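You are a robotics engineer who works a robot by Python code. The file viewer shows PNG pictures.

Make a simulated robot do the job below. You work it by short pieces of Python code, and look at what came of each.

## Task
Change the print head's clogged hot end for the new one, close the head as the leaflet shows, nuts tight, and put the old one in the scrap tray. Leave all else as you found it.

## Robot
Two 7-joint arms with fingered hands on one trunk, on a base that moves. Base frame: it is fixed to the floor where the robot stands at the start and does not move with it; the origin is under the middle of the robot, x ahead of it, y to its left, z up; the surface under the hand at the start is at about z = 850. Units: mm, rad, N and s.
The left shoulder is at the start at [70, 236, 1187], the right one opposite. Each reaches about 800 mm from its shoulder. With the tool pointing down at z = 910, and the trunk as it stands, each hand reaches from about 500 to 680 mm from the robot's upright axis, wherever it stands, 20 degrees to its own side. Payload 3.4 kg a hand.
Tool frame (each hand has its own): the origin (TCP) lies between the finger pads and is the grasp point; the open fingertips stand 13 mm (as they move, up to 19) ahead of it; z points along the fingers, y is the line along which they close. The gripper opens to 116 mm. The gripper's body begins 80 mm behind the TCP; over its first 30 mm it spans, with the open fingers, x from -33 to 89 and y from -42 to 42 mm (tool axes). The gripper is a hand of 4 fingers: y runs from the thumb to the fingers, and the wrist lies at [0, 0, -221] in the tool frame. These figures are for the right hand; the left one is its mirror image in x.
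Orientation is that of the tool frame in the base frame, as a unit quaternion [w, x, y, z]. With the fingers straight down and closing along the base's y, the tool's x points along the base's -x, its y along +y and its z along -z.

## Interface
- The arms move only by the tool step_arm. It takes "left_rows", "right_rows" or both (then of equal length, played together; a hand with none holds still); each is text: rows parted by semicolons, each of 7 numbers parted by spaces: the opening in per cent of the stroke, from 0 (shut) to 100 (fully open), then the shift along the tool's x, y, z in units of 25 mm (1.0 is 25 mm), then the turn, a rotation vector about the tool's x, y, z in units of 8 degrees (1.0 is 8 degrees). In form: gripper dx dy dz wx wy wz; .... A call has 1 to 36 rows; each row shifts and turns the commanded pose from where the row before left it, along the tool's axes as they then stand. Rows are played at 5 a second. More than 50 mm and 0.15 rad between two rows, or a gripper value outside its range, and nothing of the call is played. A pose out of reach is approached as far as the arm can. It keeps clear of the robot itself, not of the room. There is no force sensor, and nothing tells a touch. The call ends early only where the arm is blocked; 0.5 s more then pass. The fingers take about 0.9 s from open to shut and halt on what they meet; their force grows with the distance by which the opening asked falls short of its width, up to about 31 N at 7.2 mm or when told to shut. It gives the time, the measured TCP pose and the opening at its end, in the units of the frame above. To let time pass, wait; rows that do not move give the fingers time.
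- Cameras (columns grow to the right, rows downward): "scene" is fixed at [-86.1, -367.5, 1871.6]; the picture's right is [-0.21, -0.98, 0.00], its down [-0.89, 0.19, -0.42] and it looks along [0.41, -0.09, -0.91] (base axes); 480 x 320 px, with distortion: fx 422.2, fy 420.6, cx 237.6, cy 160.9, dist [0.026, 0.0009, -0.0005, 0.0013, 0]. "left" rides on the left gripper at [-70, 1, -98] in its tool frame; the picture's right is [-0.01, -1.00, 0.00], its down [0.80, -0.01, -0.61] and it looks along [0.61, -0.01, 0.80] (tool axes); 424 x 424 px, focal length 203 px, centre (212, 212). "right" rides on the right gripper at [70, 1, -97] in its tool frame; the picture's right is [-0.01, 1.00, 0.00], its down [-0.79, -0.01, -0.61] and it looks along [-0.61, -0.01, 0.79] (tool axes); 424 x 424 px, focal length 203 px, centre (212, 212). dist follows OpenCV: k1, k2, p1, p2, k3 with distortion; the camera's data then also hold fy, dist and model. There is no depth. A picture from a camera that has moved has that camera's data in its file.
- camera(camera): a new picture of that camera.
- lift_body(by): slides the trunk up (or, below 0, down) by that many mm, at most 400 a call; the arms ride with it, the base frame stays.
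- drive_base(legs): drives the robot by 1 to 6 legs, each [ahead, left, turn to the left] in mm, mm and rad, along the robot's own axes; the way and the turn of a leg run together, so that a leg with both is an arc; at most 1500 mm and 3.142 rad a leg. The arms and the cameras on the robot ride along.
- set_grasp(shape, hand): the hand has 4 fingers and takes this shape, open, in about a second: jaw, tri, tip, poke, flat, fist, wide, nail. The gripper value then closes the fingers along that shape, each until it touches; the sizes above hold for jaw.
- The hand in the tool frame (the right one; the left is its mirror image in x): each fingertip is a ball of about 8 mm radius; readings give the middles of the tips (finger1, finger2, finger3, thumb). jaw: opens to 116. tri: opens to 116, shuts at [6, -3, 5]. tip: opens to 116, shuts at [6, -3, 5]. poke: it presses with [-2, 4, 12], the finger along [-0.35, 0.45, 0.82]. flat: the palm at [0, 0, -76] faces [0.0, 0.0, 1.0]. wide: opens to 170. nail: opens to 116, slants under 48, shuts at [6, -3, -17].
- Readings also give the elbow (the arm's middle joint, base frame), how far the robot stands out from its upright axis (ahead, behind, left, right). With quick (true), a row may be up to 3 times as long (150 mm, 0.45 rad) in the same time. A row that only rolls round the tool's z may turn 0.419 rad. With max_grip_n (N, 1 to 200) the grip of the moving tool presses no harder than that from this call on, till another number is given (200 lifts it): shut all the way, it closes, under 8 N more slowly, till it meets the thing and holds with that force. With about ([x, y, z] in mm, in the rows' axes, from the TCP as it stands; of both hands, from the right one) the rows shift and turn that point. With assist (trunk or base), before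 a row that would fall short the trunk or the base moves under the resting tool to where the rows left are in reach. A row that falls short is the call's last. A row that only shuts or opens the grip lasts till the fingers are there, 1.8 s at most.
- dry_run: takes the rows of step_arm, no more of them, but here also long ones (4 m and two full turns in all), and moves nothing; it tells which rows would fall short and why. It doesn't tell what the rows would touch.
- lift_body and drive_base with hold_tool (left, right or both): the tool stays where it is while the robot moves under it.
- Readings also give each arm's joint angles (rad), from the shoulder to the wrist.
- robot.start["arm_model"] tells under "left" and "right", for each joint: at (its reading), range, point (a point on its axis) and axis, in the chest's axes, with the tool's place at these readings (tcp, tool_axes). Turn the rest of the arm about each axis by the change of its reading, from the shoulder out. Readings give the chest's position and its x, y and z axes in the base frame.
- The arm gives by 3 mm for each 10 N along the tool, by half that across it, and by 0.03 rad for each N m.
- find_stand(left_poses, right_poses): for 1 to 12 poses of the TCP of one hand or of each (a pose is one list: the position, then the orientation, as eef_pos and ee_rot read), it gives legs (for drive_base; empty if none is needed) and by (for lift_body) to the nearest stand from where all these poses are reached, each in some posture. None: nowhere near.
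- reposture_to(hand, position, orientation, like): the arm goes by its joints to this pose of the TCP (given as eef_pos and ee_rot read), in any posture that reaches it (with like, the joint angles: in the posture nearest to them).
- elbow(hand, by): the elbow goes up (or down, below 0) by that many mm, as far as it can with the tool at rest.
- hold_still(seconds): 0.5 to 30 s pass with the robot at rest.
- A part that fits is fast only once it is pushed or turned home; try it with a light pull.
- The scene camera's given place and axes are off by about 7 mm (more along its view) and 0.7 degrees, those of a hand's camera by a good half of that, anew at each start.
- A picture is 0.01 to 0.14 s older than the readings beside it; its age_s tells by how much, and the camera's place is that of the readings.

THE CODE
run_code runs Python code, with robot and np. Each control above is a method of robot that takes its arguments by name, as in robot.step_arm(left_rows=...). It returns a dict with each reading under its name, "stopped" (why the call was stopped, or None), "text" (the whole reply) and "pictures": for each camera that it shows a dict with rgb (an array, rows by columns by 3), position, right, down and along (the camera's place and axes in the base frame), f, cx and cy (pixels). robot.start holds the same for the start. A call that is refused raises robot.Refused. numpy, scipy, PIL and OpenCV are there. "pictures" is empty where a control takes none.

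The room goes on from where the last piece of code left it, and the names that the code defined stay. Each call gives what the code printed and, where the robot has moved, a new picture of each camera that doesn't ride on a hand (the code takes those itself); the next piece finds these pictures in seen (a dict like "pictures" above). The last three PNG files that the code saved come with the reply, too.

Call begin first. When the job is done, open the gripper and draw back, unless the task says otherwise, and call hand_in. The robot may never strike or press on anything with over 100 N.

Request:
begin()

```text
The code runs in /workdir/runs/start0.
time_s: 0.0
left_eef_pos: [405.2, -70.9, 1086.4]
left_ee_rot: [-0.002, 0.0, 1.0, 0.001]
left_opening: 115.6
left_shape: jaw
left_fingertips: [[-19.3, 66.3, 4.7], [18.8, 66.1, 5.1], [19.1, -65.8, 5.3], [-19.1, -66.7, 4.7]]
left_joint angles: [1.639, 0.023, -1.265, 1.466, -1.534, 1.881, -0.112]
left_elbow: [346.1, 214.0, 1214.1]
right_eef_pos: [275.0, -409.9, 1078.9]
right_ee_rot: [-0.001, -0.001, 1.0, 0.001]
right_opening: 115.8
right_shape: jaw
right_fingertips: [[19.5, 66.1, 5.5], [-19.4, 65.9, 5.4], [-18.8, -66.0, 4.4], [19.1, -66.5, 5.0]]
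right_joint angles: [-1.15, 1.26, 1.651, 2.297, 1.808, -2.012, -1.108]
right_elbow: [17.9, -504.5, 1167.1]
trunk travel left (down, up): [-694.0, 246.0]
robot x, y, heading: [2.3, 1.0, -0.001]
stands out: [501.0, 263.0, 294.0, 569.0]
chest position: [2.4, -1.8, 1185.9]
chest axes: [[1.0, 0.0, -0.0019], [0.0, 1.0, 0.0018], [0.0019, -0.0018, 1.0]]
at 0 s; pictures: scene
```

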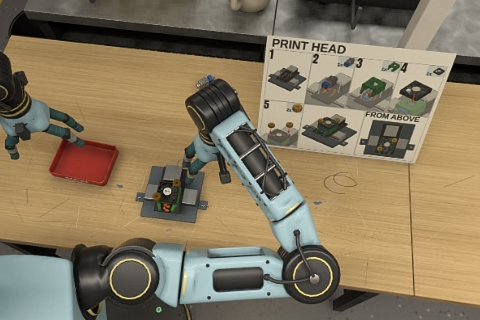

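```python
from PIL import Image
import numpy as np
print(robot.start.keys())
print(robot.start['arm_model'])
def save(p,name,scale=2):
    im=Image.fromarray(p['rgb']); im=im.resize((im.width*scale,im.height*scale),Image.LANCZOS); im.save(name)
for c in ['scene','left','right']:
    r=robot.camera(camera=c)
    p=r['pictures'][c]
    print({k:v for k,v in p.items() if k!='rgb'})
    save(p,c+'.png',3 if c=='scene' else 2)
```

```text
dict_keys(['stopped', 'text', 'time_s', 'left_eef_pos', 'left_ee_rot', 'left_opening', 'left_shape', 'left_fingertips', 'left_joint angles', 'left_elbow', 'right_eef_pos', 'right_ee_rot', 'right_opening', 'right_shape', 'right_fingertips', 'right_joint angles', 'right_elbow', 'trunk travel left (down, up)', 'robot x, y, heading', 'stands out', 'chest position', 'chest axes', 'pictures', 'arm_model'])
{'left': {'at': [1.63869, 0.02217, -1.26501, 1.46573, -1.53414, 1.88216, -0.111], 'range': [[-1.15192, 2.96706], [-0.40143, 2.56563], [-2.56563, 2.56563], [0.03491, 2.51327], [-2.86234, 2.86234], [-2.00713, 2.00713], [-3.00197, 3.00197]], 'point': [[67.7, 171.3, -0.1], [67.7, 238.2, -0.2], [149.6, 240.1, 5.5], [340.5, 217.0, 27.6], [379.1, 128.7, 58.7], [400.7, -66.3, 122.4], [400.9, -66.5, 67.4]], 'axis': [[0.0, -1.0, 0.0018], [-0.0698, 0.0018, 0.9976], [-0.9973, -0.0224, -0.0697], [0.0732, -0.3026, -0.9503], [-0.1047, 0.9452, -0.3091], [0.9938, 0.1109, 0.0026], [-0.0029, 0.0026, 1.0]], 'slides': [False, False, False, False, False, False, False], 'tcp': [401.4, -66.9, -99.0], 'tool_axes': [[-1.0, -0.0001, -0.0029], [-0.0001, 1.0, -0.0026], [0.0029, -0.0026, -1.0]]}, 'right': {'at': [-1.1507, 1.25978, 1.65195, 2.2965, 1.80781, -2.01202, -1.10863], 'range': [[-1.15192, 2.96706], [-0.40143, 2.56563], [-2.56563, 2.56563], [0.03491, 2.51327], [-2.86234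, 2.86234], [-2.00713, 2.00713], [-3.00197, 3.00197]], 'point': [[67.7, -167.0, 0.5], [67.7, -233.9, 0.6], [44.8, -312.1, -9.5], [15.2, -503.1, -19.9], [103.5, -490.0, 27.9], [270.3, -406.6, 116.3], [270.4, -406.7, 61.3]], 'axis': [[0.0, -1.0, 0.0018], [-0.4095, 0.0017, 0.9123], [-0.2792, -0.9522, -0.1236], [-0.4786, 0.0264, 0.8776], [0.808, 0.4044, 0.4285], [0.4464, -0.8948, 0.0028], [0.0027, -0.0018, -1.0]], 'slides': [False, False, False, False, False, False, False], 'tcp': [270.9, -407.0, -105.1], 'tool_axes': [[-1.0, -0.0005, -0.0027], [-0.0005, 1.0, -0.0018], [0.0027, -0.0018, -1.0]]}}
{'position': array([ -86.1, -367.5, 1871.6]), 'right': array([-0.2085, -0.978 ,  0.    ]), 'down': array([-0.8857,  0.1888, -0.4241]), 'along': array([ 0.4148, -0.0884, -0.9056]), 'f': 422.2, 'cx': 237.6, 'cy': 160.9, 'fy': 420.6, 'dist': array([ 0.026 ,  0.0009, -0.0005,  0.0013,  0.    ]), 'model': 'radial', 'age_s': 0.049}
{'position': array([ 476. ,  -70.3, 1183.2]), 'right': array([ 0.0087, -1.    , -0.0022]), 'down': array([-0.7944, -0.0084,  0.6073]), 'along': array([-0.6073, -0.0036, -0.7945]), 'f': 203.1, 'cx': 212.0, 'cy': 212.0, 'age_s': 0.024}
{'position': array([ 204.6, -409.4, 1175.4]), 'right': array([0.0087, 1.    , 0.0013]), 'down': array([ 0.7951, -0.0076,  0.6065]), 'along': array([ 0.6065, -0.0043, -0.7951]), 'f': 203.1, 'cx': 212.0, 'cy': 212.0, 'age_s': 0.048}
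at 0 s; pictures: scene.png, left.png, right.png
```

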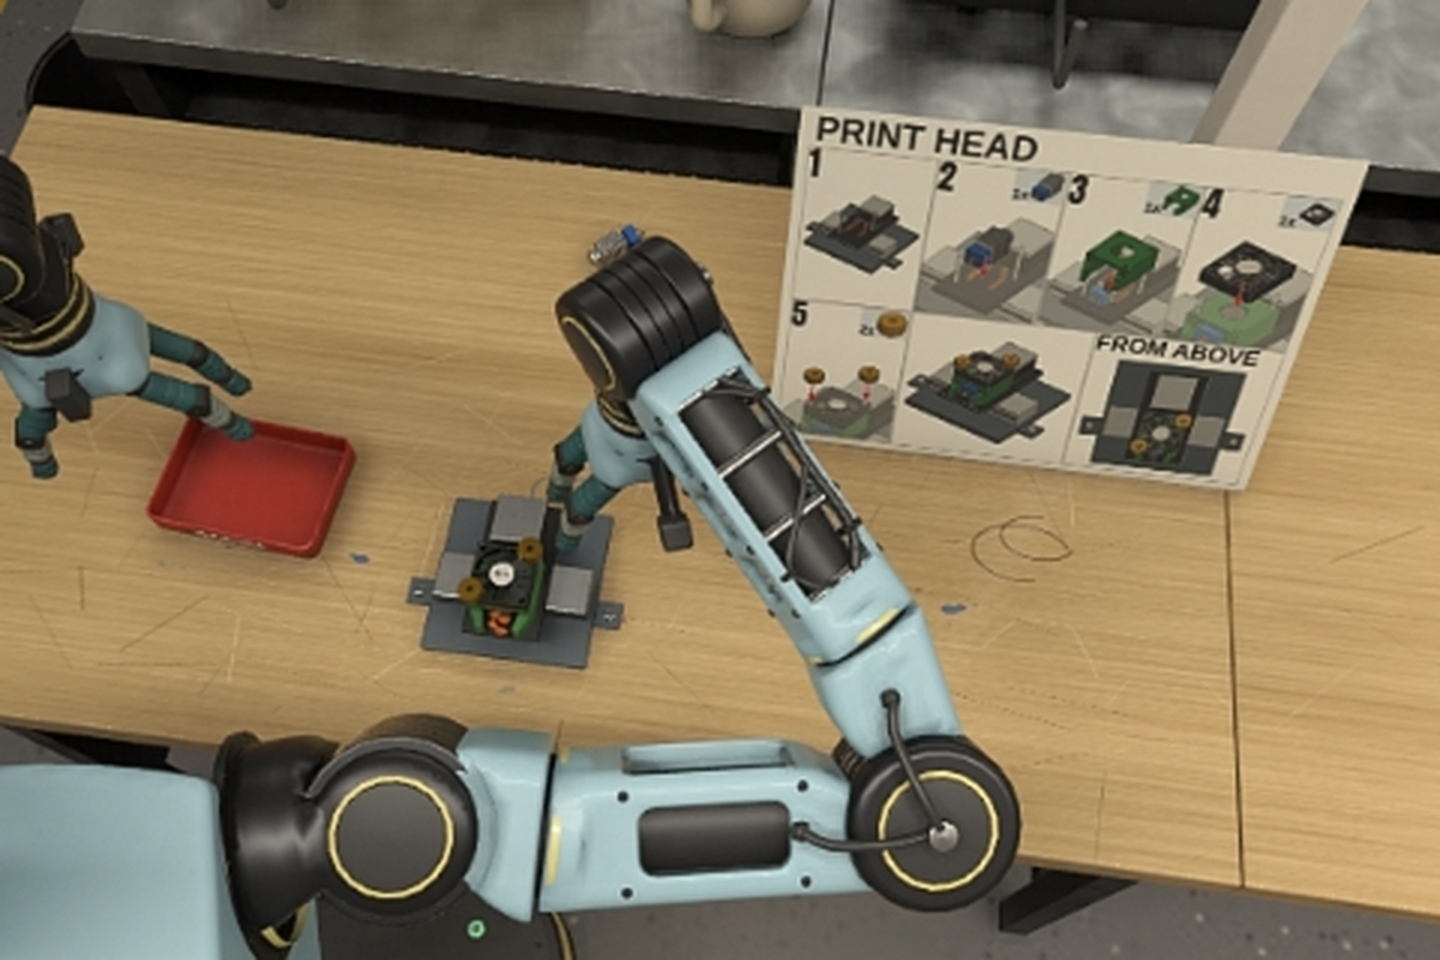

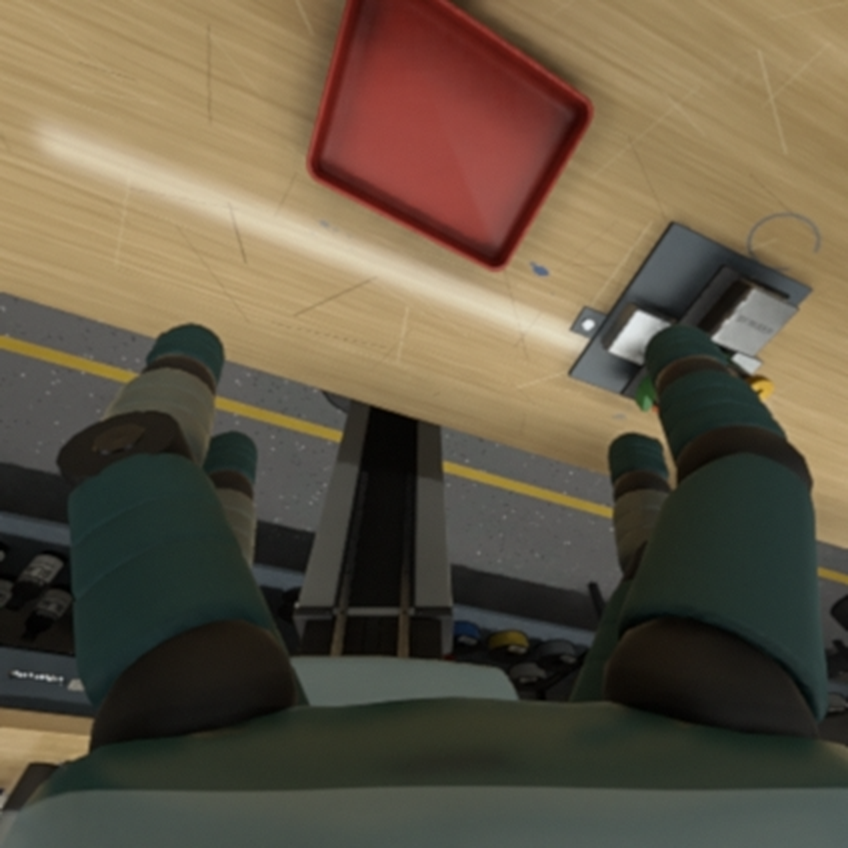

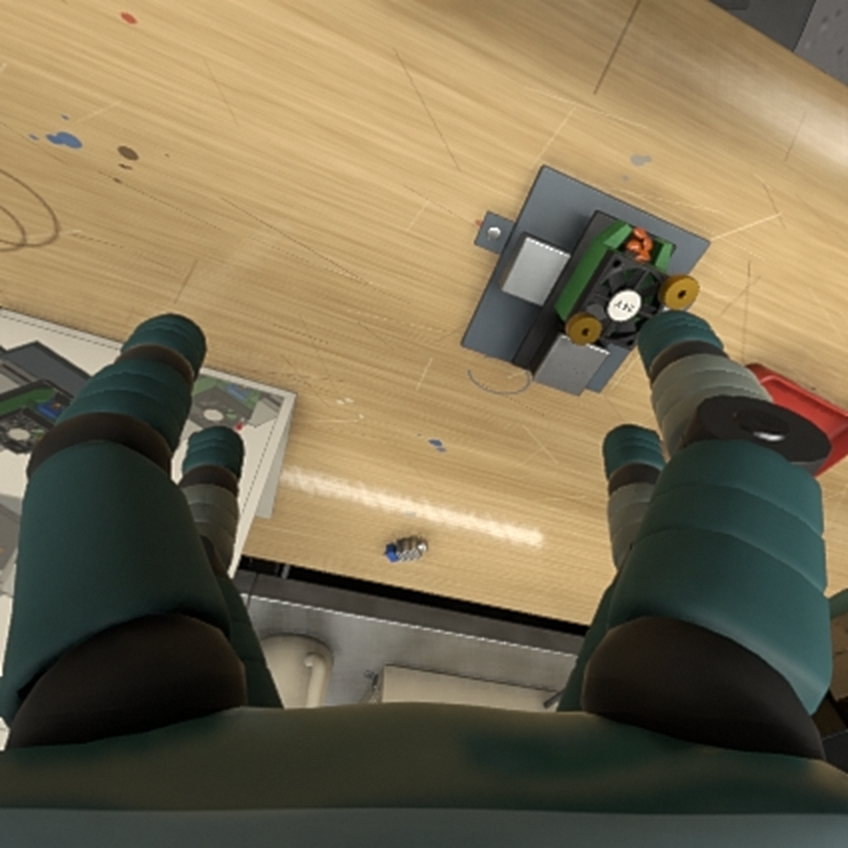

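```python
import cv2, time
from scipy.spatial.transform import Rotation as Rot
def q2R(q): return Rot.from_quat([q[1],q[2],q[3],q[0]]).as_matrix()
def R2q(R):
    q=Rot.from_matrix(R).as_quat(); return [q[3],q[0],q[1],q[2]]
def ray(p,u,v):
    if 'dist' in p:
        K=np.array([[p['f'],0,p['cx']],[0,p.get('fy',p['f']),p['cy']],[0,0,1]])
        x,y=cv2.undistortPoints(np.array([[[u,v]]],float),K,np.array(p['dist'],float))[0,0]
    else: x,y=(u-p['cx'])/p['f'],(v-p['cy'])/p['f']
    d=p['along']+x*p['right']+y*p['down']; return d/np.linalg.norm(d)
def onz(p,u,v,z):
    d=ray(p,u,v); return p['position']+d*(z-p['position'][2])/d[2]
def proj(p,X):
    d=np.array(X,float)-p['position']; z=d@p['along']; x=d@p['right']/z; y=d@p['down']/z
    if 'dist' in p:
        k1,k2,p1,p2,k3=p['dist']; r2=x*x+y*y; s=1+k1*r2+k2*r2*r2
        x,y=x*s+2*p1*x*y+p2*(r2+2*x*x), y*s+p1*(r2+2*y*y)+2*p2*x*y
    return np.array([p['cx']+p['f']*x,p['cy']+p.get('fy',p['f'])*y])
def tri(obs):
    A=np.zeros((3,3));b=np.zeros(3)
    for p,u,v in obs:
        d=ray(p,u,v);M=np.eye(3)-np.outer(d,d);A+=M;b+=M@p['position']
    X=np.linalg.solve(A,b)
    return X,[np.round(proj(p,X)-[u,v],1) for p,u,v in obs]
def crop(p,box,name,scale=None,grid=0):
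    x0,y0,x1,y1=box
    rgb=p['rgb'] if isinstance(p,dict) else p
    im=Image.fromarray(rgb).crop(box)
    if scale is None: scale=max(1,int(1000/max(im.size)))
    im=im.resize((im.width*scale,im.height*scale),Image.BICUBIC)
    if grid:
        from PIL import ImageDraw
        d=ImageDraw.Draw(im)
        for x in range((x0+grid-1)//grid*grid,x1,grid):
            X=(x-x0+.5)*scale; d.line([(X,0),(X,8)],fill=(255,255,0)); d.text((X+2,8),str(x),fill=(255,255,0))
            for y in range((y0+grid-1)//grid*grid,y1,grid):
                Y=(y-y0+.5)*scale; d.line([(X-3,Y),(X+3,Y)],fill=(0,255,255)); d.line([(X,Y-3),(X,Y+3)],fill=(0,255,255))
        for y in range((y0+grid-1)//grid*grid,y1,grid):
            Y=(y-y0+.5)*scale; d.line([(0,Y),(8,Y)],fill=(255,255,0)); d.text((10,Y-5),str(y),fill=(255,255,0))
    im.save(name); return im
def cam(c): return robot.camera(camera=c)['pictures'][c]
S0=cam('scene'); R0=cam('right'); L0=cam('left')
crop(S0,(250,25,465,170),'a.png',6)
crop(S0,(125,150,220,230),'b.png',10,10)
crop(R0,(225,70,365,210),'c.png',7,10)
for n,uv in dict(head=(167,191),tray=(85,163),new=(205,81),leafL=(262,146),leafR=(414,162)).items(): print(n,onz(S0,*uv,850))
```

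```text
head [ 335.53596553 -270.75437769  850.        ]
tray [460.34476247 -68.87774334 850.        ]
new [ 655.4593284  -427.83965713  850.        ]
leafL [ 411.88584142 -541.38424149  850.        ]
leafR [ 281.01263421 -924.10401391  850.        ]
at 0 s; pictures: a.png, b.png, c.png
```

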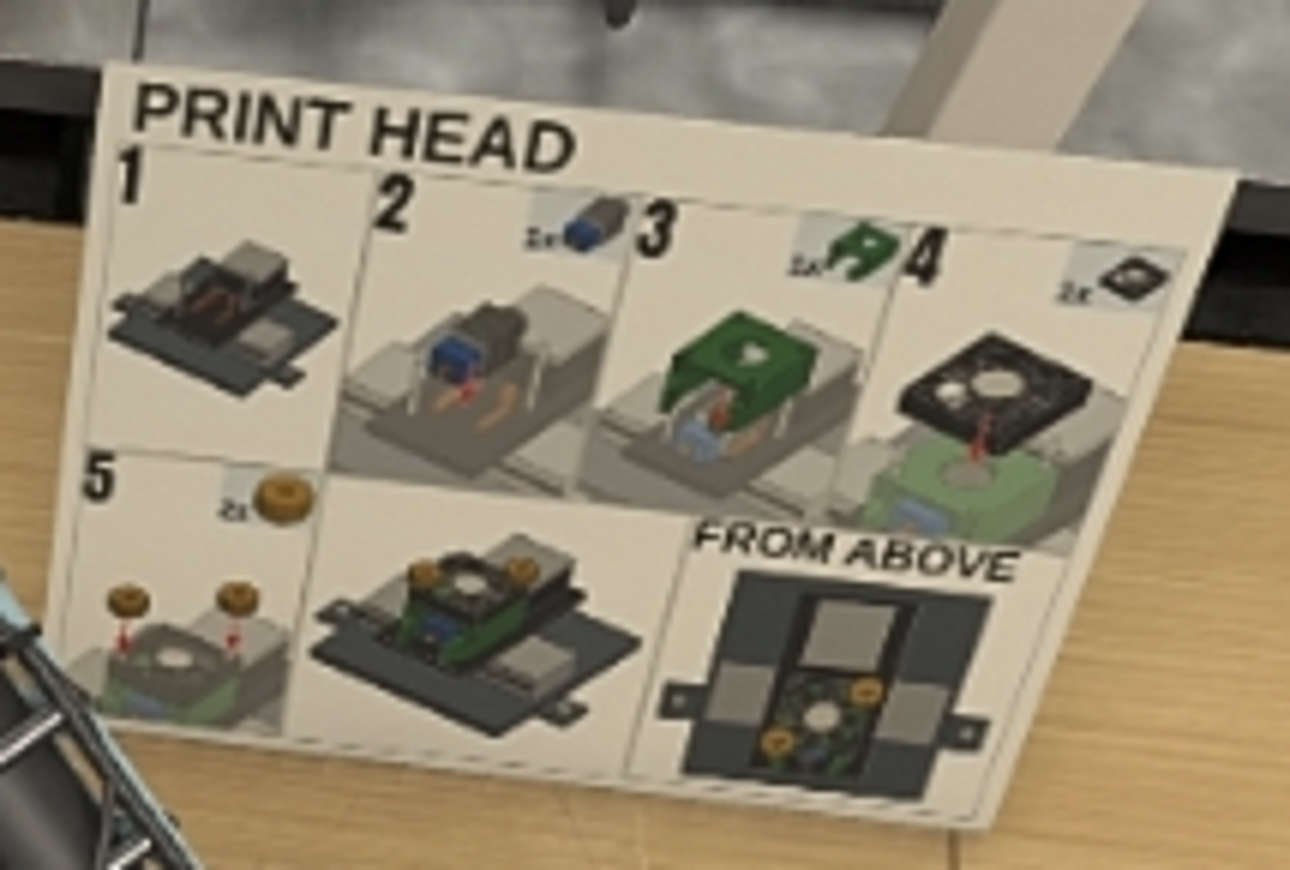

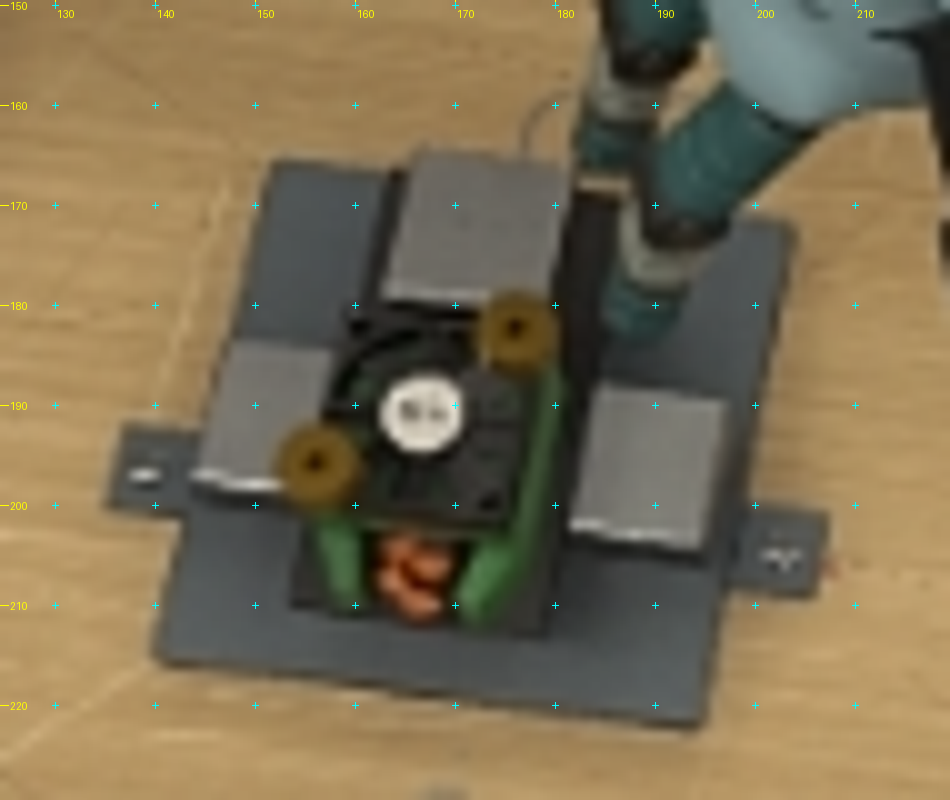

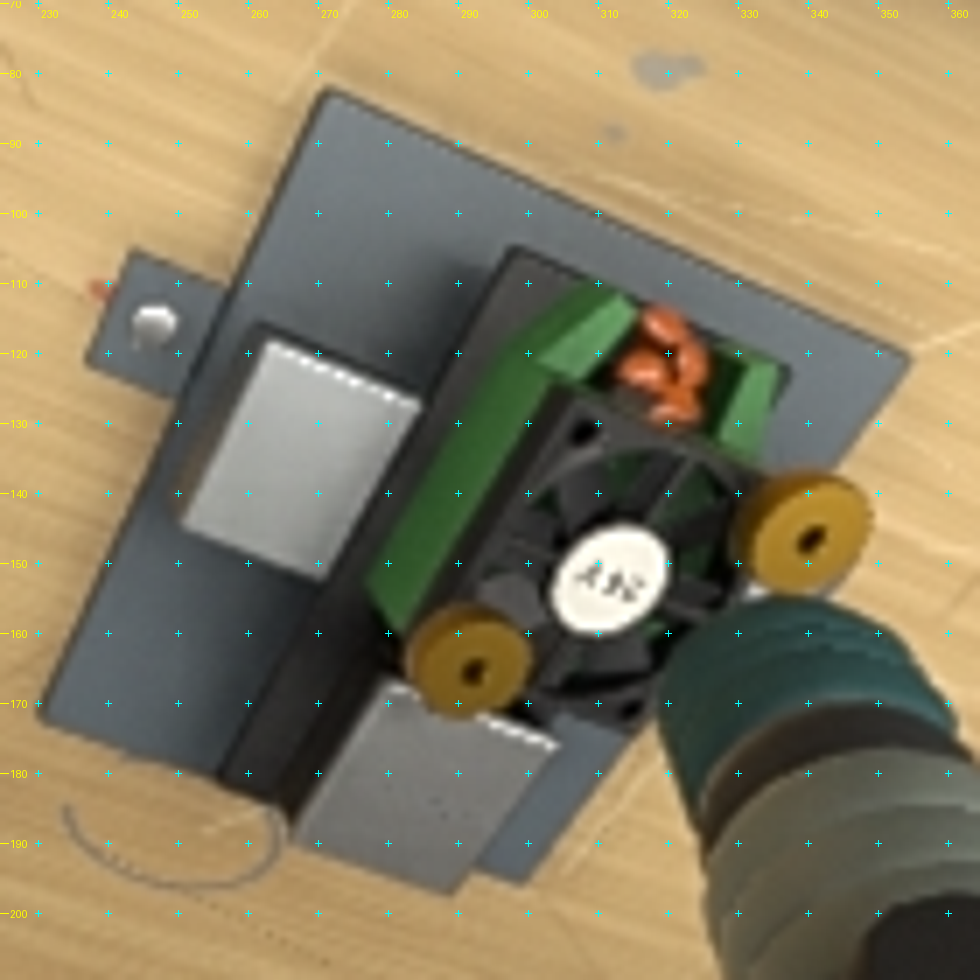

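```python
from scipy.optimize import least_squares
# leaflet corners in scene
c_px=[(250+105/6,25+62/6),(250+1240/6,25+172/6),(250+988/6,25+830/6)]
BR=onz(S0,c_px[2][0]-.5,c_px[2][1]-.5,850); BLp=onz(S0,258,145,850)
e=(BR-BLp);e/=np.linalg.norm(e);print(BR,BLp,e)
d=ray(S0,*c_px[1]); t=((BR-S0['position'])@e)/(d@e); print('TR',S0['position']+t*d)
d=ray(S0,*c_px[0]); t=((BLp-S0['position'])@e)/(d@e); print('TL',S0['position']+t*d)
# head
for n,a,b in [('nutFarR',(176,182.3),(292,165.5)),('nutNearL',(156,195.6),(340.5,146.7)),('hub',(166.6,190.8),(311.6,152.3)),('plate near R',(195,222),(271,82.3)),('plate nearL',(139.7,215.7),(355,120.5)),('plate farR',(203.7,171.5),(230,172.5))]:
    print(n,tri([(S0,*a),(R0,*b)]))
ST={}
def upd(r):
    for k,v in r.items():
        if k not in('pictures','text'): ST[k]=v
    return r
upd(robot.start)
def pose(h): return np.array(ST[h+'_eef_pos'],float), q2R(ST[h+'_ee_rot'])
print(robot.dry_run(right_rows="100 0 0 -1 0 0 0")['text'])
```

```text
[ 278.61888993 -923.60084168  850.        ] [ 417.13741626 -531.46313634  850.        ] [-3.33070236e-01 -9.42902019e-01 -2.73362004e-16]
TR [ 417.90582933 -972.80249028 1113.83233761]
TL [ 351.8201543  -508.39049949 1357.3615689 ]
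nutFarR (array([ 323.58027097, -301.7894047 ,  919.01395455]), [array([0.1, 0.5]), array([-0.2,  1. ])])
nutNearL (array([ 295.36850408, -251.21249338,  928.15622284]), [array([0.2, 0.6]), array([-0.1,  1.4])])
hub (array([ 309.43202121, -275.7461506 ,  910.10624156]), [array([0.2, 0.7]), array([-0.1,  1.5])])
plate near R (array([ 233.24158707, -329.92308942,  860.55073186]), [array([0.8, 0.5]), array([1.3, 1.5])])
plate nearL (array([ 282.94349042, -194.6154999 ,  849.92359079]), [array([0.1, 0.3]), array([0. , 0.6])])
plate farR (array([ 396.92017995, -373.28176427,  788.72454682]), [array([-0.1,  0.2]), array([-0.1,  0.3])])
right hand would fall short: row 1 (row 1: joint 1, 6 at its end (1 is at the shoulder); short by 23.0 mm and 0.0 rad; another posture of the arm reaches the last pose; with assist the robot looks for a place from which the rows are in reach)
right fingertips at the last pose, as now bent (base frame): [[255.0, -344.0, 1100.0], [293.0, -344.0, 1100.0], [293.0, -476.0, 1100.0], [255.0, -476.0, 1100.0]]
at 0 s; pictures: scene
```

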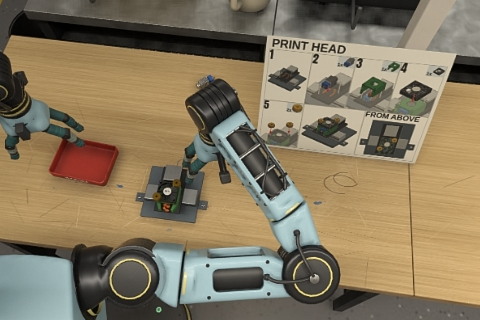

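```python
AM=robot.start['arm_model']
def fk_chest(h,q,full=False):
    m=AM[h]; R=np.eye(3); t=np.zeros(3); pts=[]
    for i in range(7):
        a=np.array(m['axis'][i]);a/=np.linalg.norm(a);p=np.array(m['point'][i])
        pts.append(R@p+t)
        Ri=Rot.from_rotvec(a*(q[i]-m['at'][i])).as_matrix(); ti=p-Ri@p
        t=R@ti+t; R=R@Ri
    P=R@np.array(m['tcp'])+t; RR=R@np.array(m['tool_axes']).T
    return (P,RR,pts) if full else (P,RR)
def chest(): return np.array(ST['chest position']),np.array(ST['chest axes']).T
def fk(h,q,ch=None,full=False):
    c,C=ch or chest(); P,R,pts=fk_chest(h,q,True)
    return (c+C@P,C@R,[c+C@p for p in pts]) if full else (c+C@P,C@R)
def ik(h,P,R,q0,ch=None,w=2.0,margin=0.05):
    rng=np.array(AM[h]['range']); lo=rng[:,0]+margin; hi=rng[:,1]-margin
    q0=np.clip(q0,lo+1e-4,hi-1e-4)
    def f(q):
        p,r=fk(h,q,ch); return np.r_[p-P,200*Rot.from_matrix(r@R.T).as_rotvec(),w*(q-q0)]
    s=least_squares(f,q0,bounds=(lo,hi),max_nfev=80)
    return s.x,np.linalg.norm(s.fun[:6])
for h in('left','right'): print(fk(h,ST[h+'_joint angles']))
for uv in [(0,239),(70,246),(345,286),(479,305),(12,35),(260,62),(479,86)]: print(uv,onz(S0,*uv,850))
for uv in [(50,172),(106,186),(118,147),(64,139)]: print('tray',onz(S0,*uv,872))
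for uv in [(195,222),(139.7,215.7),(203.7,171.5),(151.5,165.3)]: print('plate',onz(S0,*uv,855))
for uv in [(271,82.3),(355,120.5),(230,172.5),(299.5,196)]: print('plate',onz(R0,*uv,855))
def Rz(a): return Rot.from_rotvec([0,0,a]).as_matrix()
RD=np.array([[-1,0,0],[0,1,0],[0,0,-1.]])
def Rdown(yaw): return Rz(yaw)@RD
r=robot.find_stand(right_poses=[[310,-277,930]+R2q(Rdown(a)) for a in (-0.34,1.23,-1.9)]+[[650,-428,860]+R2q(Rdown(-0.34)),[460,-70,900]+R2q(Rdown(-0.34))])
print(r['text'])
```

```text
(array([ 403.83189567,  -68.52408123, 1086.14051989]), array([[-1.00000498e+00,  3.69190541e-04,  1.38875141e-03],
       [ 3.77353235e-04,  1.00000291e+00, -2.01407172e-03],
       [-1.38976482e-03, -2.01326124e-03, -1.00000802e+00]]))
(array([ 273.07729576, -408.39944835, 1079.45472782]), array([[-1.00000519e+00, -7.13417950e-04,  5.24304377e-04],
       [-7.05085977e-04,  1.00000311e+00,  1.00280653e-04],
       [-5.25275362e-04,  1.01258214e-04, -1.00000855e+00]]))
(0, 239) [295.98783324 144.59504478 850.        ]
(70, 246) [242.41150009 -20.51236134 850.        ]
(345, 286) [  12.63330904 -644.87888703  850.        ]
(479, 305) [ -88.72280135 -928.53938577  850.        ]
(12, 35) [946.27724624 122.69808455 850.        ]
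(260, 62) [ 689.05337767 -601.23306863  850.        ]
(479, 86) [  470.62684962 -1196.57508566   850.        ]
tray [441.35901933  13.75908259 872.        ]
tray [ 372.30717351 -123.42779476  872.        ]
tray [ 477.81016089 -163.30782044  872.        ]
tray [531.74547122 -24.97563146 872.        ]
plate [ 236.80578885 -327.87569606  855.        ]
plate [ 281.90726965 -195.25106342  855.        ]
plate [ 367.91691784 -373.15918786  855.        ]
plate [ 414.38872691 -241.3049828   855.        ]
plate [ 232.05144895 -330.50835072  855.        ]
plate [ 280.96709044 -198.32283461  855.        ]
plate [ 363.454279   -379.28661117  855.        ]
plate [ 412.89935071 -246.93245091  855.        ]
legs: [[150.0, -150.0, 0.0], [0.0, 0.0, 0.262]]
by: 200.0
at 0 s; pictures: scene
```

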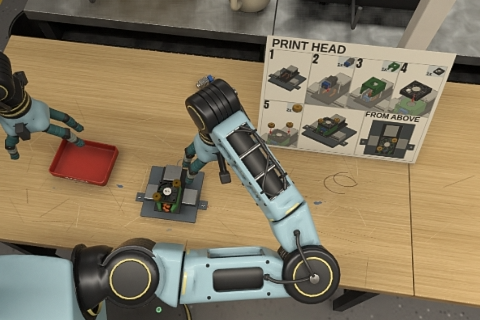

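```python
r=upd(robot.lift_body(by=170)); print(r['text'])
r=upd(robot.drive_base(legs=[[0,0,-0.34]])); print(r['text'])
L1=cam('left');R1=cam('right');save(L1,'a.png');save(R1,'b.png')
```

```text
time_s: 2.6
left_eef_pos: [404.3, -71.3, 1254.5]
left_ee_rot: [-0.002, 0.0, 1.0, 0.001]
left_opening: 115.6
left_shape: jaw
left_fingertips: [[-19.3, 66.3, 4.7], [18.8, 66.1, 5.1], [19.1, -65.8, 5.3], [-19.1, -66.7, 4.7]]
left_joint angles: [1.646, 0.023, -1.269, 1.464, -1.527, 1.881, -0.112]
left_elbow: [344.9, 215.5, 1383.2]
right_eef_pos: [275.3, -410.6, 1248.1]
right_ee_rot: [-0.001, -0.001, 1.0, 0.001]
right_opening: 115.8
right_shape: jaw
right_fingertips: [[19.5, 66.1, 5.5], [-19.4, 65.9, 5.4], [-18.8, -66.0, 4.4], [19.1, -66.5, 5.0]]
right_joint angles: [-1.18, 1.262, 1.679, 2.295, 1.817, -2.007, -1.108]
right_elbow: [14.8, -505.1, 1336.5]
trunk travel left (down, up): [-864.0, 76.0]
robot x, y, heading: [2.3, 1.0, -0.001]
stands out: [501.0, 263.0, 294.0, 569.0]
chest position: [2.2, -0.7, 1354.7]
chest axes: [[1.0, 0.0, -0.0016], [0.0, 1.0, 0.0016], [0.0016, -0.0016, 1.0]]
time_s: 4.2
left_eef_pos: [361.6, -197.2, 1255.4]
left_ee_rot: [-0.002, 0.164, 0.987, 0.002]
left_opening: 115.6
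left_shape: jaw
left_fingertips: [[-19.3, 66.3, 4.7], [18.8, 66.1, 5.1], [19.1, -65.8, 5.3], [-19.1, -66.7, 4.7]]
left_joint angles: [1.646, 0.023, -1.267, 1.463, -1.525, 1.883, -0.112]
left_elbow: [396.1, 93.7, 1387.6]
right_eef_pos: [129.6, -476.2, 1249.3]
right_ee_rot: [-0.001, 0.164, 0.987, 0.002]
right_opening: 115.8
right_shape: jaw
right_fingertips: [[19.5, 66.1, 5.5], [-19.4, 65.9, 5.4], [-18.8, -66.0, 4.4], [19.1, -66.5, 5.0]]
right_joint angles: [-1.178, 1.265, 1.682, 2.292, 1.819, -2.011, -1.107]
right_elbow: [-147.2, -482.4, 1336.1]
trunk travel left (down, up): [-861.0, 79.0]
robot x, y, heading: [2.6, 1.8, -0.332]
stands out: [502.0, 263.0, 295.0, 569.0]
chest position: [2.6, -1.2, 1354.4]
chest axes: [[0.9464, -0.323, -0.0024], [0.323, 0.9464, 0.0012], [0.0019, -0.002, 1.0]]
at 4 s; pictures: scene, a.png, b.png
```

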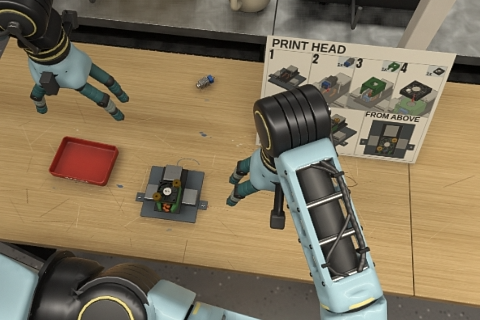

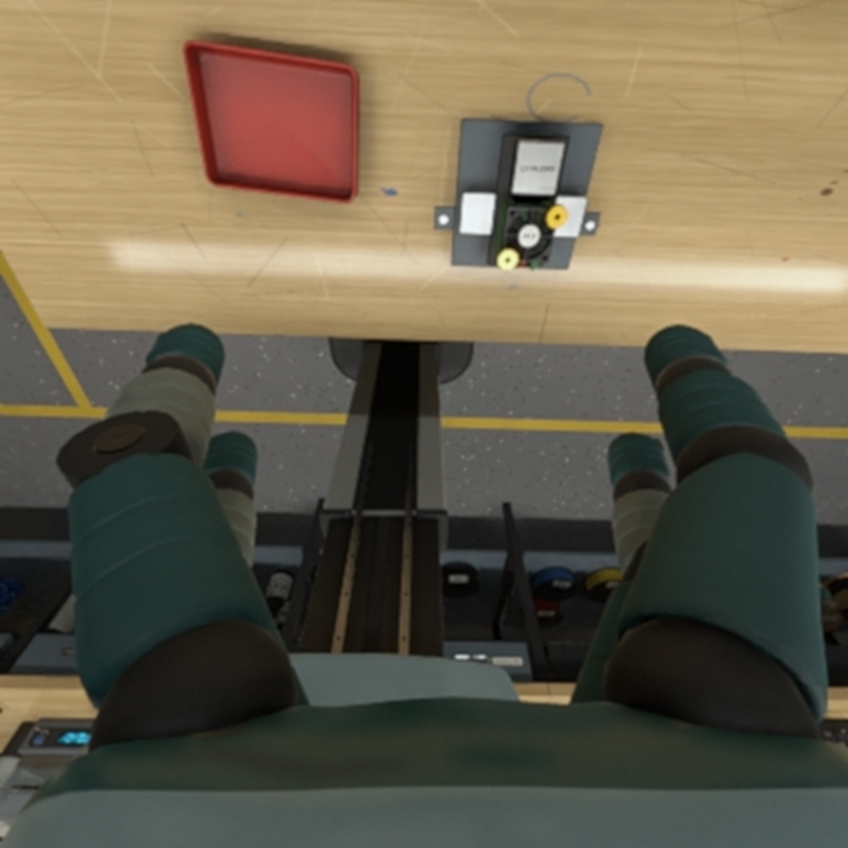

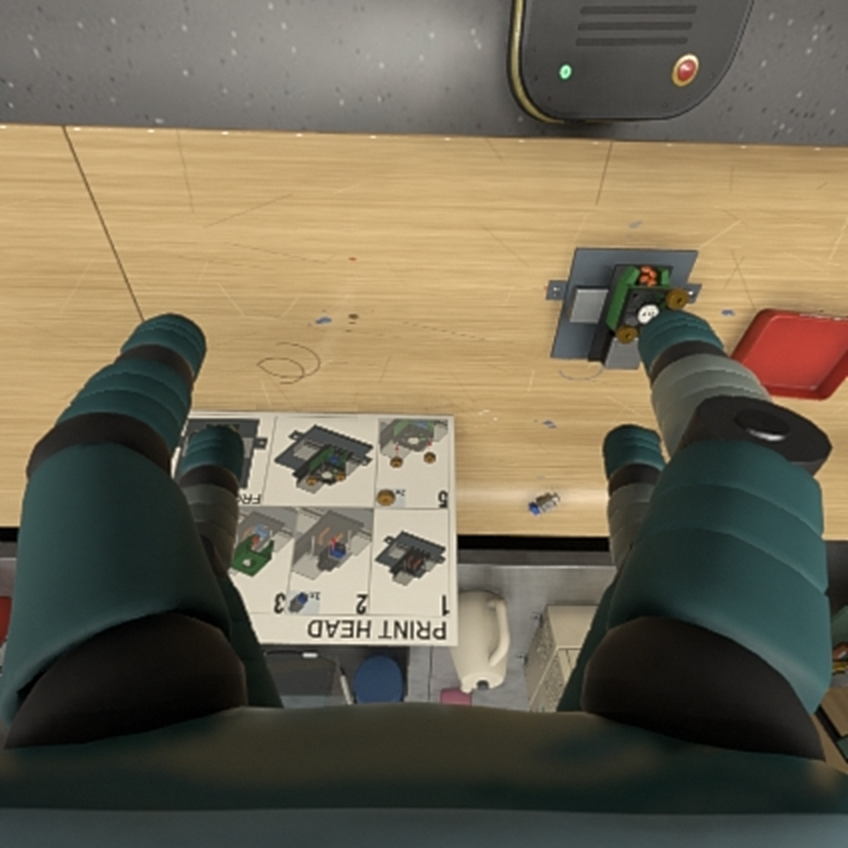

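```python
YAW=-0.335
TR_=Rz(YAW)
def tb(u,v,z): return TR_@np.array([u,v,z],float)
def bt(P): return TR_.T@np.array(P,float)
np.set_printoptions(precision=2,suppress=True,linewidth=150)
X,e=tri([(S0,267.2,35.0),(R1,229,322.3)]);print('TL',bt(X),e)
X,e=tri([(S0,258,145),(R1,226.5,208)]);print('BL',bt(X),e, bt(onz(R1,226.5,208,850)))
for n,a,b in [('nutFarR',(278.3,108.3),(313,167)),('nutNearL',(253.6,129.5),(339,149)),('hub',(264.5,117.7),(323.5,156.7)),('plate near R',(284,134),(288,124)),('plate nearL',(225.5,132.7),(348.7,125)),('plate farR',(301,62),(275.5,178.5))]:
    X,e=tri([(L1,*a),(R1,*b)]);print(n,bt(X),e)
# hand camera mounts (tool frame)
MOUNT={}
for h,p in(('left',L1),('right',R1)):
    P,R=pose(h); MOUNT[h]=(R.T@(p['position']-P), R.T@np.c_[p['right'],p['down'],p['along']]); print(MOUNT[h])
def rows_to(P0,R0,P1,R1_,g,step=25,astep=0.12,nmin=1):
    d=P1-P0; rv=Rot.from_matrix(R0.T@R1_).as_rotvec()
    n=max(nmin,int(np.ceil(max(np.linalg.norm(d)/step,np.linalg.norm(rv)/astep)-1e-9)))
    rows=[];R=R0.copy();dR=Rot.from_rotvec(rv/n).as_matrix()
    for i in range(n):
        rows.append(np.r_[g,R.T@d/n/25,rv/n/np.radians(8)]);R=R@dR
    return rows
def txt(rows): return ';'.join(' '.join('%.5f'%x for x in r) for r in rows)
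GR={'left':100,'right':100}
def brief(h):
    P,R=pose(h); 
    print(h,'uvz',bt(P),'zaxis',bt(R[:,2]).round(3),'xaxis',bt(R[:,0]).round(3),'open',ST[h+'_opening'],'q',np.array(ST[h+'_joint angles']),'stop',ST['stopped'])
def play(h,rows,**kw):
    for i in range(0,len(rows),36):
        r=upd(robot.step_arm(**{h+'_rows':txt(rows[i:i+36])},**kw))
        if r['stopped']: print('STOPPED',r['stopped']); break
    GR[h]=rows[-1][0]
    return r
def move(h,P,R=None,g=None,step=25,astep=0.12,quiet=False,**kw):
    P0,R0=pose(h)
    if R is None:R=R0
    if g is None:g=GR[h]
    r=play(h,rows_to(P0,R0,np.array(P,float),R,g,step,astep),**kw)
    if not quiet: brief(h)
    return r
def Rt(yaw=0,pitch=0,roll=0):
    # tool down in table frame; pitch>0 leans the fingers toward +u; roll>0 toward +v; yaw about the tool axis (ccw from above)
    return TR_@Rot.from_rotvec([0,-pitch,0]).as_matrix()@Rot.from_rotvec([roll,0,0]).as_matrix()@Rz(yaw)@RD
for u,v,z,pi in [(400,-500,1100,0.6),(450,-520,1050,0.9),(380,-162,1000,0),(380,-162,930,0),(380,-162,860,0)]:
    for q0 in (ST['right_joint angles'],[0,0.5,1.0,1.5,0,0,0],[0.5,0.3,1.2,1.5,1.5,-1.2,0]):
        q,e=ik('right',tb(u,v,z),Rt(0,pi),np.array(q0)); print(u,v,z,q,round(e,1))
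```

```text
TL [ 719.   -362.29 1113.66] [array([ 1.7, -0.1]), array([ 1.6, -0.2])]
BL [ 567.85 -363.95  850.82] [array([-0.3,  0.1]), array([-0.3,  0.1])] [ 568.01 -363.06  850.  ]
nutFarR [ 398.09 -188.56  935.09] [array([-0.8,  0.9]), array([-0.8,  0.7])]
nutNearL [ 358.89 -147.66  935.11] [array([-1. ,  1.2]), array([-1.3,  1. ])]
hub [ 379.02 -168.02  925.18] [array([-0.9,  1. ]), array([-1. ,  0.8])]
plate near R [ 329.02 -236.19  858.48] [array([-0.9,  1. ]), array([-1. ,  1.1])]
plate nearL [330.41 -98.14 859.65] [array([-0.6,  0.8]), array([-1. ,  0.8])]
plate farR [ 466.51 -237.92  858.34] [array([-1.,  1.]), array([-0.6,  0.7])]
(array([-67.89,   1.37, -96.21]), array([[-0.01,  0.8 ,  0.61],
       [-1.  , -0.01, -0.01],
       [-0.  , -0.61,  0.8 ]]))
(array([ 71.06,   0.04, -96.41]), array([[-0.01, -0.8 , -0.61],
       [ 1.  , -0.  , -0.  ],
       [ 0.  , -0.61,  0.8 ]]))
400 -500 1100 [-1.1   1.02  1.04  2.08  1.29 -0.98 -1.54] 0.0
400 -500 1100 [-0.74  0.87  0.88  2.08  1.16 -1.2  -1.63] 0.1
400 -500 1100 [-0.5   0.72  0.81  2.08  1.05 -1.39 -1.72] 0.0
450 -520 1050 [-0.88  0.98  0.66  1.87  1.25 -0.51 -1.72] 0.1
450 -520 1050 [-0.61  0.75  0.64  1.87 -1.98  0.76  1.25] 0.2
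450 -520 1050 [-0.45  0.59  0.68  1.87  1.07 -0.93 -1.99] 0.1
380 -162 1000 [-1.1   2.52  0.6   2.12  1.57 -0.77 -0.26] 11.8
380 -162 1000 [ 0.29  0.53 -0.58  2.08  0.65 -1.96 -0.77] 0.1
380 -162 1000 [ 0.33  0.57 -0.63  2.08  0.7  -1.93 -0.73] 0.0
380 -162 930 [-1.1   2.52  0.41  2.13  1.41 -0.51 -0.2 ] 55.9
380 -162 930 [ 0.11  0.38 -0.49  1.93  0.4  -1.83 -0.97] 0.1
380 -162 930 [ 0.22  0.53 -0.64  1.93  0.56 -1.75 -0.82] 0.0
380 -162 860 [-1.1   2.52  0.27  2.13  1.26 -0.35 -0.12] 109.7
380 -162 860 [ 0.03  0.28 -0.45  1.73  0.27 -1.64 -1.09] 0.0
380 -162 860 [ 0.14  0.45 -0.64  1.73  0.44 -1.57 -0.92] 0.0
at 4 s; pictures: none, as the robot has not moved
```

```python
def cam(c):
    r=robot.camera(camera=c); upd(r); p=r['pictures'][c]
    if c!='scene': p['tcp']=pose(c)
    return p
r=robot.camera(camera='left'); print(r['text']); print(r.keys())
def ik_best(h,P,R,ch=None,n=14,seed=0,show=3):
    rng=np.array(AM[h]['range']); lo,hi=rng[:,0],rng[:,1]; mid=(lo+hi)/2; half=(hi-lo)/2
    rs=np.random.RandomState(seed); out=[]
    def f(q):
        p,r=fk(h,q,ch); return np.r_[p-P,200*Rot.from_matrix(r@R.T).as_rotvec(),3*((q-mid)/half)**3]
    for i in range(n):
        s=least_squares(f,mid+half*rs.uniform(-.7,.7,7),bounds=(lo,hi),max_nfev=50)
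        if np.linalg.norm(s.fun[:6])<2 and not any(np.abs(s.x-o[1]).max()<0.3 for o in out): out.append((s.cost,s.x))
    out.sort(key=lambda x:x[0])
    for c,q in out[:show]: print('   ',round(c,1),q,'elbow',bt(fk(h,q,ch,True)[2][3]).round())
    return [o[1] for o in out]
t=time.time()
for u,v,z,pi in [(450,-520,1050,0.9),(380,-168,1000,0),(380,-168,930,0),(380,-168,860,0)]:
    print(u,v,z); ik_best('right',tb(u,v,z),Rt(0,pi))
print(time.time()-t)
```

```text
taken
dict_keys(['stopped', 'text', 'taken', 'pictures'])
450 -520 1050
    0.2 [ 0.47  1.85 -1.24  1.87 -1.14 -0.13  1.23] elbow [  60. -504. 1402.]
    0.9 [-0.41  0.54  0.69  1.87  1.05 -0.97 -2.02] elbow [   4. -392. 1140.]
    1.1 [-0.44  0.57  0.68  1.87 -2.07  0.94  1.14] elbow [   0. -398. 1146.]
380 -168 1000
    1.1 [ 1.19  0.93 -1.6   2.08  1.2  -1.4  -0.38] elbow [ 246. -435. 1284.]
    1.5 [ 0.81  0.89 -1.18  2.08  1.06 -1.59 -0.47] elbow [ 221. -428. 1229.]
    4.3 [ 1.06  0.93 -1.46  2.08 -1.98  1.46  2.74] elbow [ 238. -434. 1266.]
380 -168 930
    0.7 [ 0.94  0.86 -1.51  1.94  1.03 -1.33 -0.43] elbow [ 235. -422. 1238.]
    0.9 [ 0.64  0.81 -1.17  1.94  0.9  -1.49 -0.54] elbow [ 205. -414. 1195.]
    2.6 [ 0.12  0.41 -0.5   1.94  0.43 -1.81 -0.96] elbow [ 127. -331. 1103.]
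380 -168 860
    0.4 [ 0.71  0.76 -1.41  1.74  0.88 -1.25 -0.53] elbow [ 219. -401. 1193.]
    0.5 [ 0.47  0.7  -1.09  1.74  0.74 -1.38 -0.65] elbow [ 186. -390. 1159.]
    1.6 [ 0.    0.24 -0.39  1.74  0.22 -1.65 -1.15] elbow [ 100. -288. 1086.]
12.61764907836914
at 4 s; pictures: none, as the robot has not moved
```

```python
def cam(c):
    r=robot.camera(camera=c); p=r['pictures'][c]
    if c!='scene': p['tcp']=pose(c)
    return p
move('left',tb(380,150,1200))
qs=ik_best('right',tb(370,-420,1150),Rt(0,0.5),n=8)
q,e=ik('right',tb(370,-420,1150),Rt(0,0.5),np.array([0.8,1.5,-1.4,2.0,1.2,-0.8,-0.8]));print(q,e)
r=upd(robot.reposture_to(hand='right',position=list(tb(370,-420,1150)),orientation=R2q(Rt(0,0.5)),like=list(q)));print(r['text']);brief('right')
R2=cam('right');save(R2,'a.png')
```

```text
left uvz [ 378.14  153.24 1202.  ] zaxis [-0.  0. -1.] xaxis [-1.   -0.01  0.  ] open 115.6 q [ 1.62  0.88 -1.4   2.15 -1.42  1.73 -0.29] stop None
    3.0 [ 1.17  2.09 -1.32  2.39  1.44 -0.89 -1.17] elbow [ -27. -486. 1406.]
    3.5 [ 1.13  2.1  -1.29  2.39 -1.69  0.87  1.98] elbow [ -26. -485. 1412.]
    4.2 [-0.61  0.84  0.88  2.39  1.12 -1.57 -1.38] elbow [  -8. -453. 1210.]
[ 1.04  2.11 -1.23  2.39  1.46 -0.83 -1.15] 0.03178729842208866
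time_s: 11.9
left_eef_pos: [407.6, 20.2, 1201.7]
left_ee_rot: [-0.001, 0.164, 0.987, 0.001]
left_opening: 115.6
left_shape: jaw
left_fingertips: [[-19.3, 66.3, 4.7], [18.8, 66.1, 5.1], [19.1, -65.8, 5.3], [-19.1, -66.7, 4.7]]
left_joint angles: [1.635, 0.883, -1.412, 2.149, -1.421, 1.724, -0.29]
left_elbow: [391.3, 322.6, 1376.6]
right_eef_pos: [210.4, -517.4, 1151.1]
right_ee_rot: [0.244, 0.162, 0.955, -0.041]
right_opening: 115.8
right_shape: jaw
right_fingertips: [[19.5, 66.1, 5.5], [-19.4, 65.9, 5.4], [-18.8, -66.0, 4.4], [19.1, -66.5, 5.0]]
right_joint angles: [1.005, 2.128, -1.201, 2.4, 1.471, -0.81, -1.145]
right_elbow: [-182.2, -446.9, 1431.5]
trunk travel left (down, up): [-861.0, 79.0]
robot x, y, heading: [2.6, 1.8, -0.332]
stands out: [475.0, 263.0, 493.0, 548.0]
chest position: [1.8, -1.5, 1355.9]
chest axes: [[0.9465, -0.3227, -0.0015], [0.3227, 0.9465, 0.0007], [0.0012, -0.0012, 1.0]]
right uvz [ 368.81 -419.46 1151.1 ] zaxis [ 0.48  0.   -0.88] xaxis [-0.88  0.   -0.48] open 115.8 q [ 1.    2.13 -1.2   2.4   1.47 -0.81 -1.15] stop None
at 12 s; pictures: scene, a.png
```

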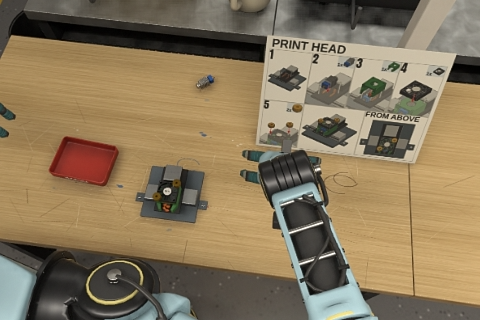

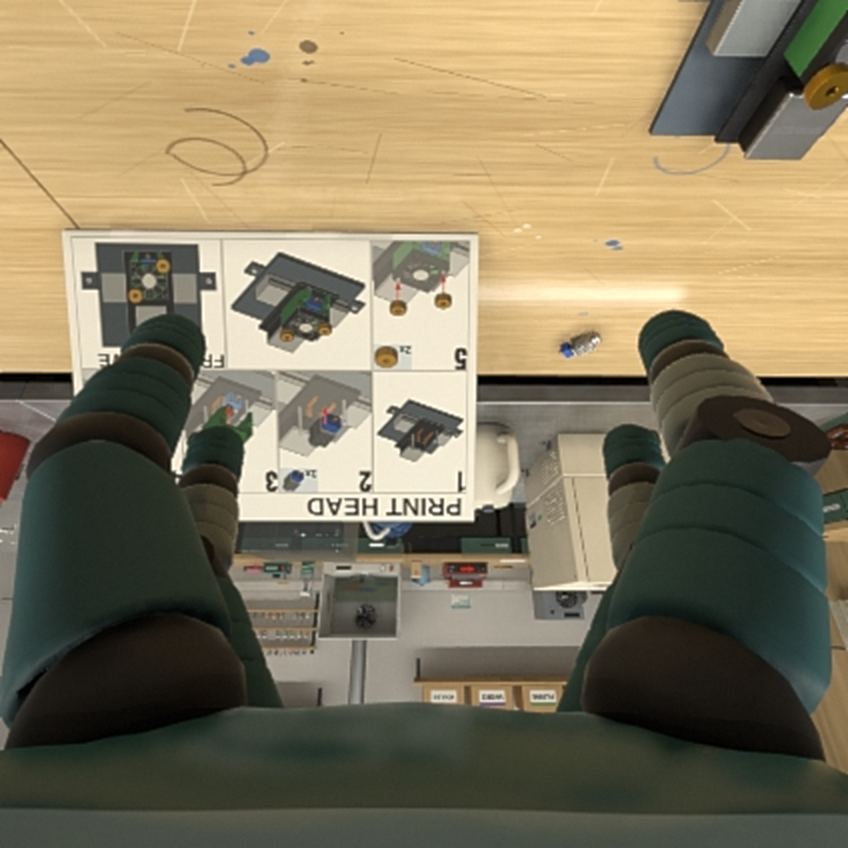

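```python
LN=np.array([-0.868,0,0.497]); LB=np.array([568,0,850.]); LU=np.array([0.497,0,0.868])
def leafpt(v,s,off=0): 
    p=LB+LU*s+LN*off; p[1]=v; return tb(*p)
def rectify(p,v0,v1,s0,s1,k=5):
    vs=np.arange(v0,v1,-1/k); ss=np.arange(s1,s0,-1/k)
    V,Sg=np.meshgrid(vs,ss); P=LB+Sg[...,None]*LU; P[...,1]=V; P=P@TR_.T
    d=P-p['position']; z=d@p['along']; 
    mx=(p['cx']+p['f']*(d@p['right'])/z).astype(np.float32); my=(p['cy']+p['f']*(d@p['down'])/z).astype(np.float32)
    return cv2.remap(p['rgb'],mx,my,cv2.INTER_CUBIC)
move('right',leafpt(-480,235,45),Rt(0,0.9))
A1=cam('right'); Image.fromarray(rectify(A1,-360,-600,120,280)).save('a.png')
move('right',leafpt(-600,235,45),Rt(0,0.9,-0.3))
A2=cam('right'); Image.fromarray(rectify(A2,-540,-780,120,280)).save('b.png')
```

```text
right uvz [ 647.27 -479.03 1075.6 ] zaxis [ 0.78  0.   -0.62] xaxis [-0.62  0.   -0.78] open 115.8 q [ 0.93  1.22 -1.16  1.34  1.21 -0.44 -1.32] stop None
right uvz [ 645.92 -601.69 1078.3 ] zaxis [ 0.75 -0.3  -0.59] xaxis [-0.62 -0.01 -0.78] open 115.8 q [ 0.94  1.16 -1.13  1.09  0.91 -0.46 -1.17] stop None
at 16 s; pictures: scene, a.png, b.png
```

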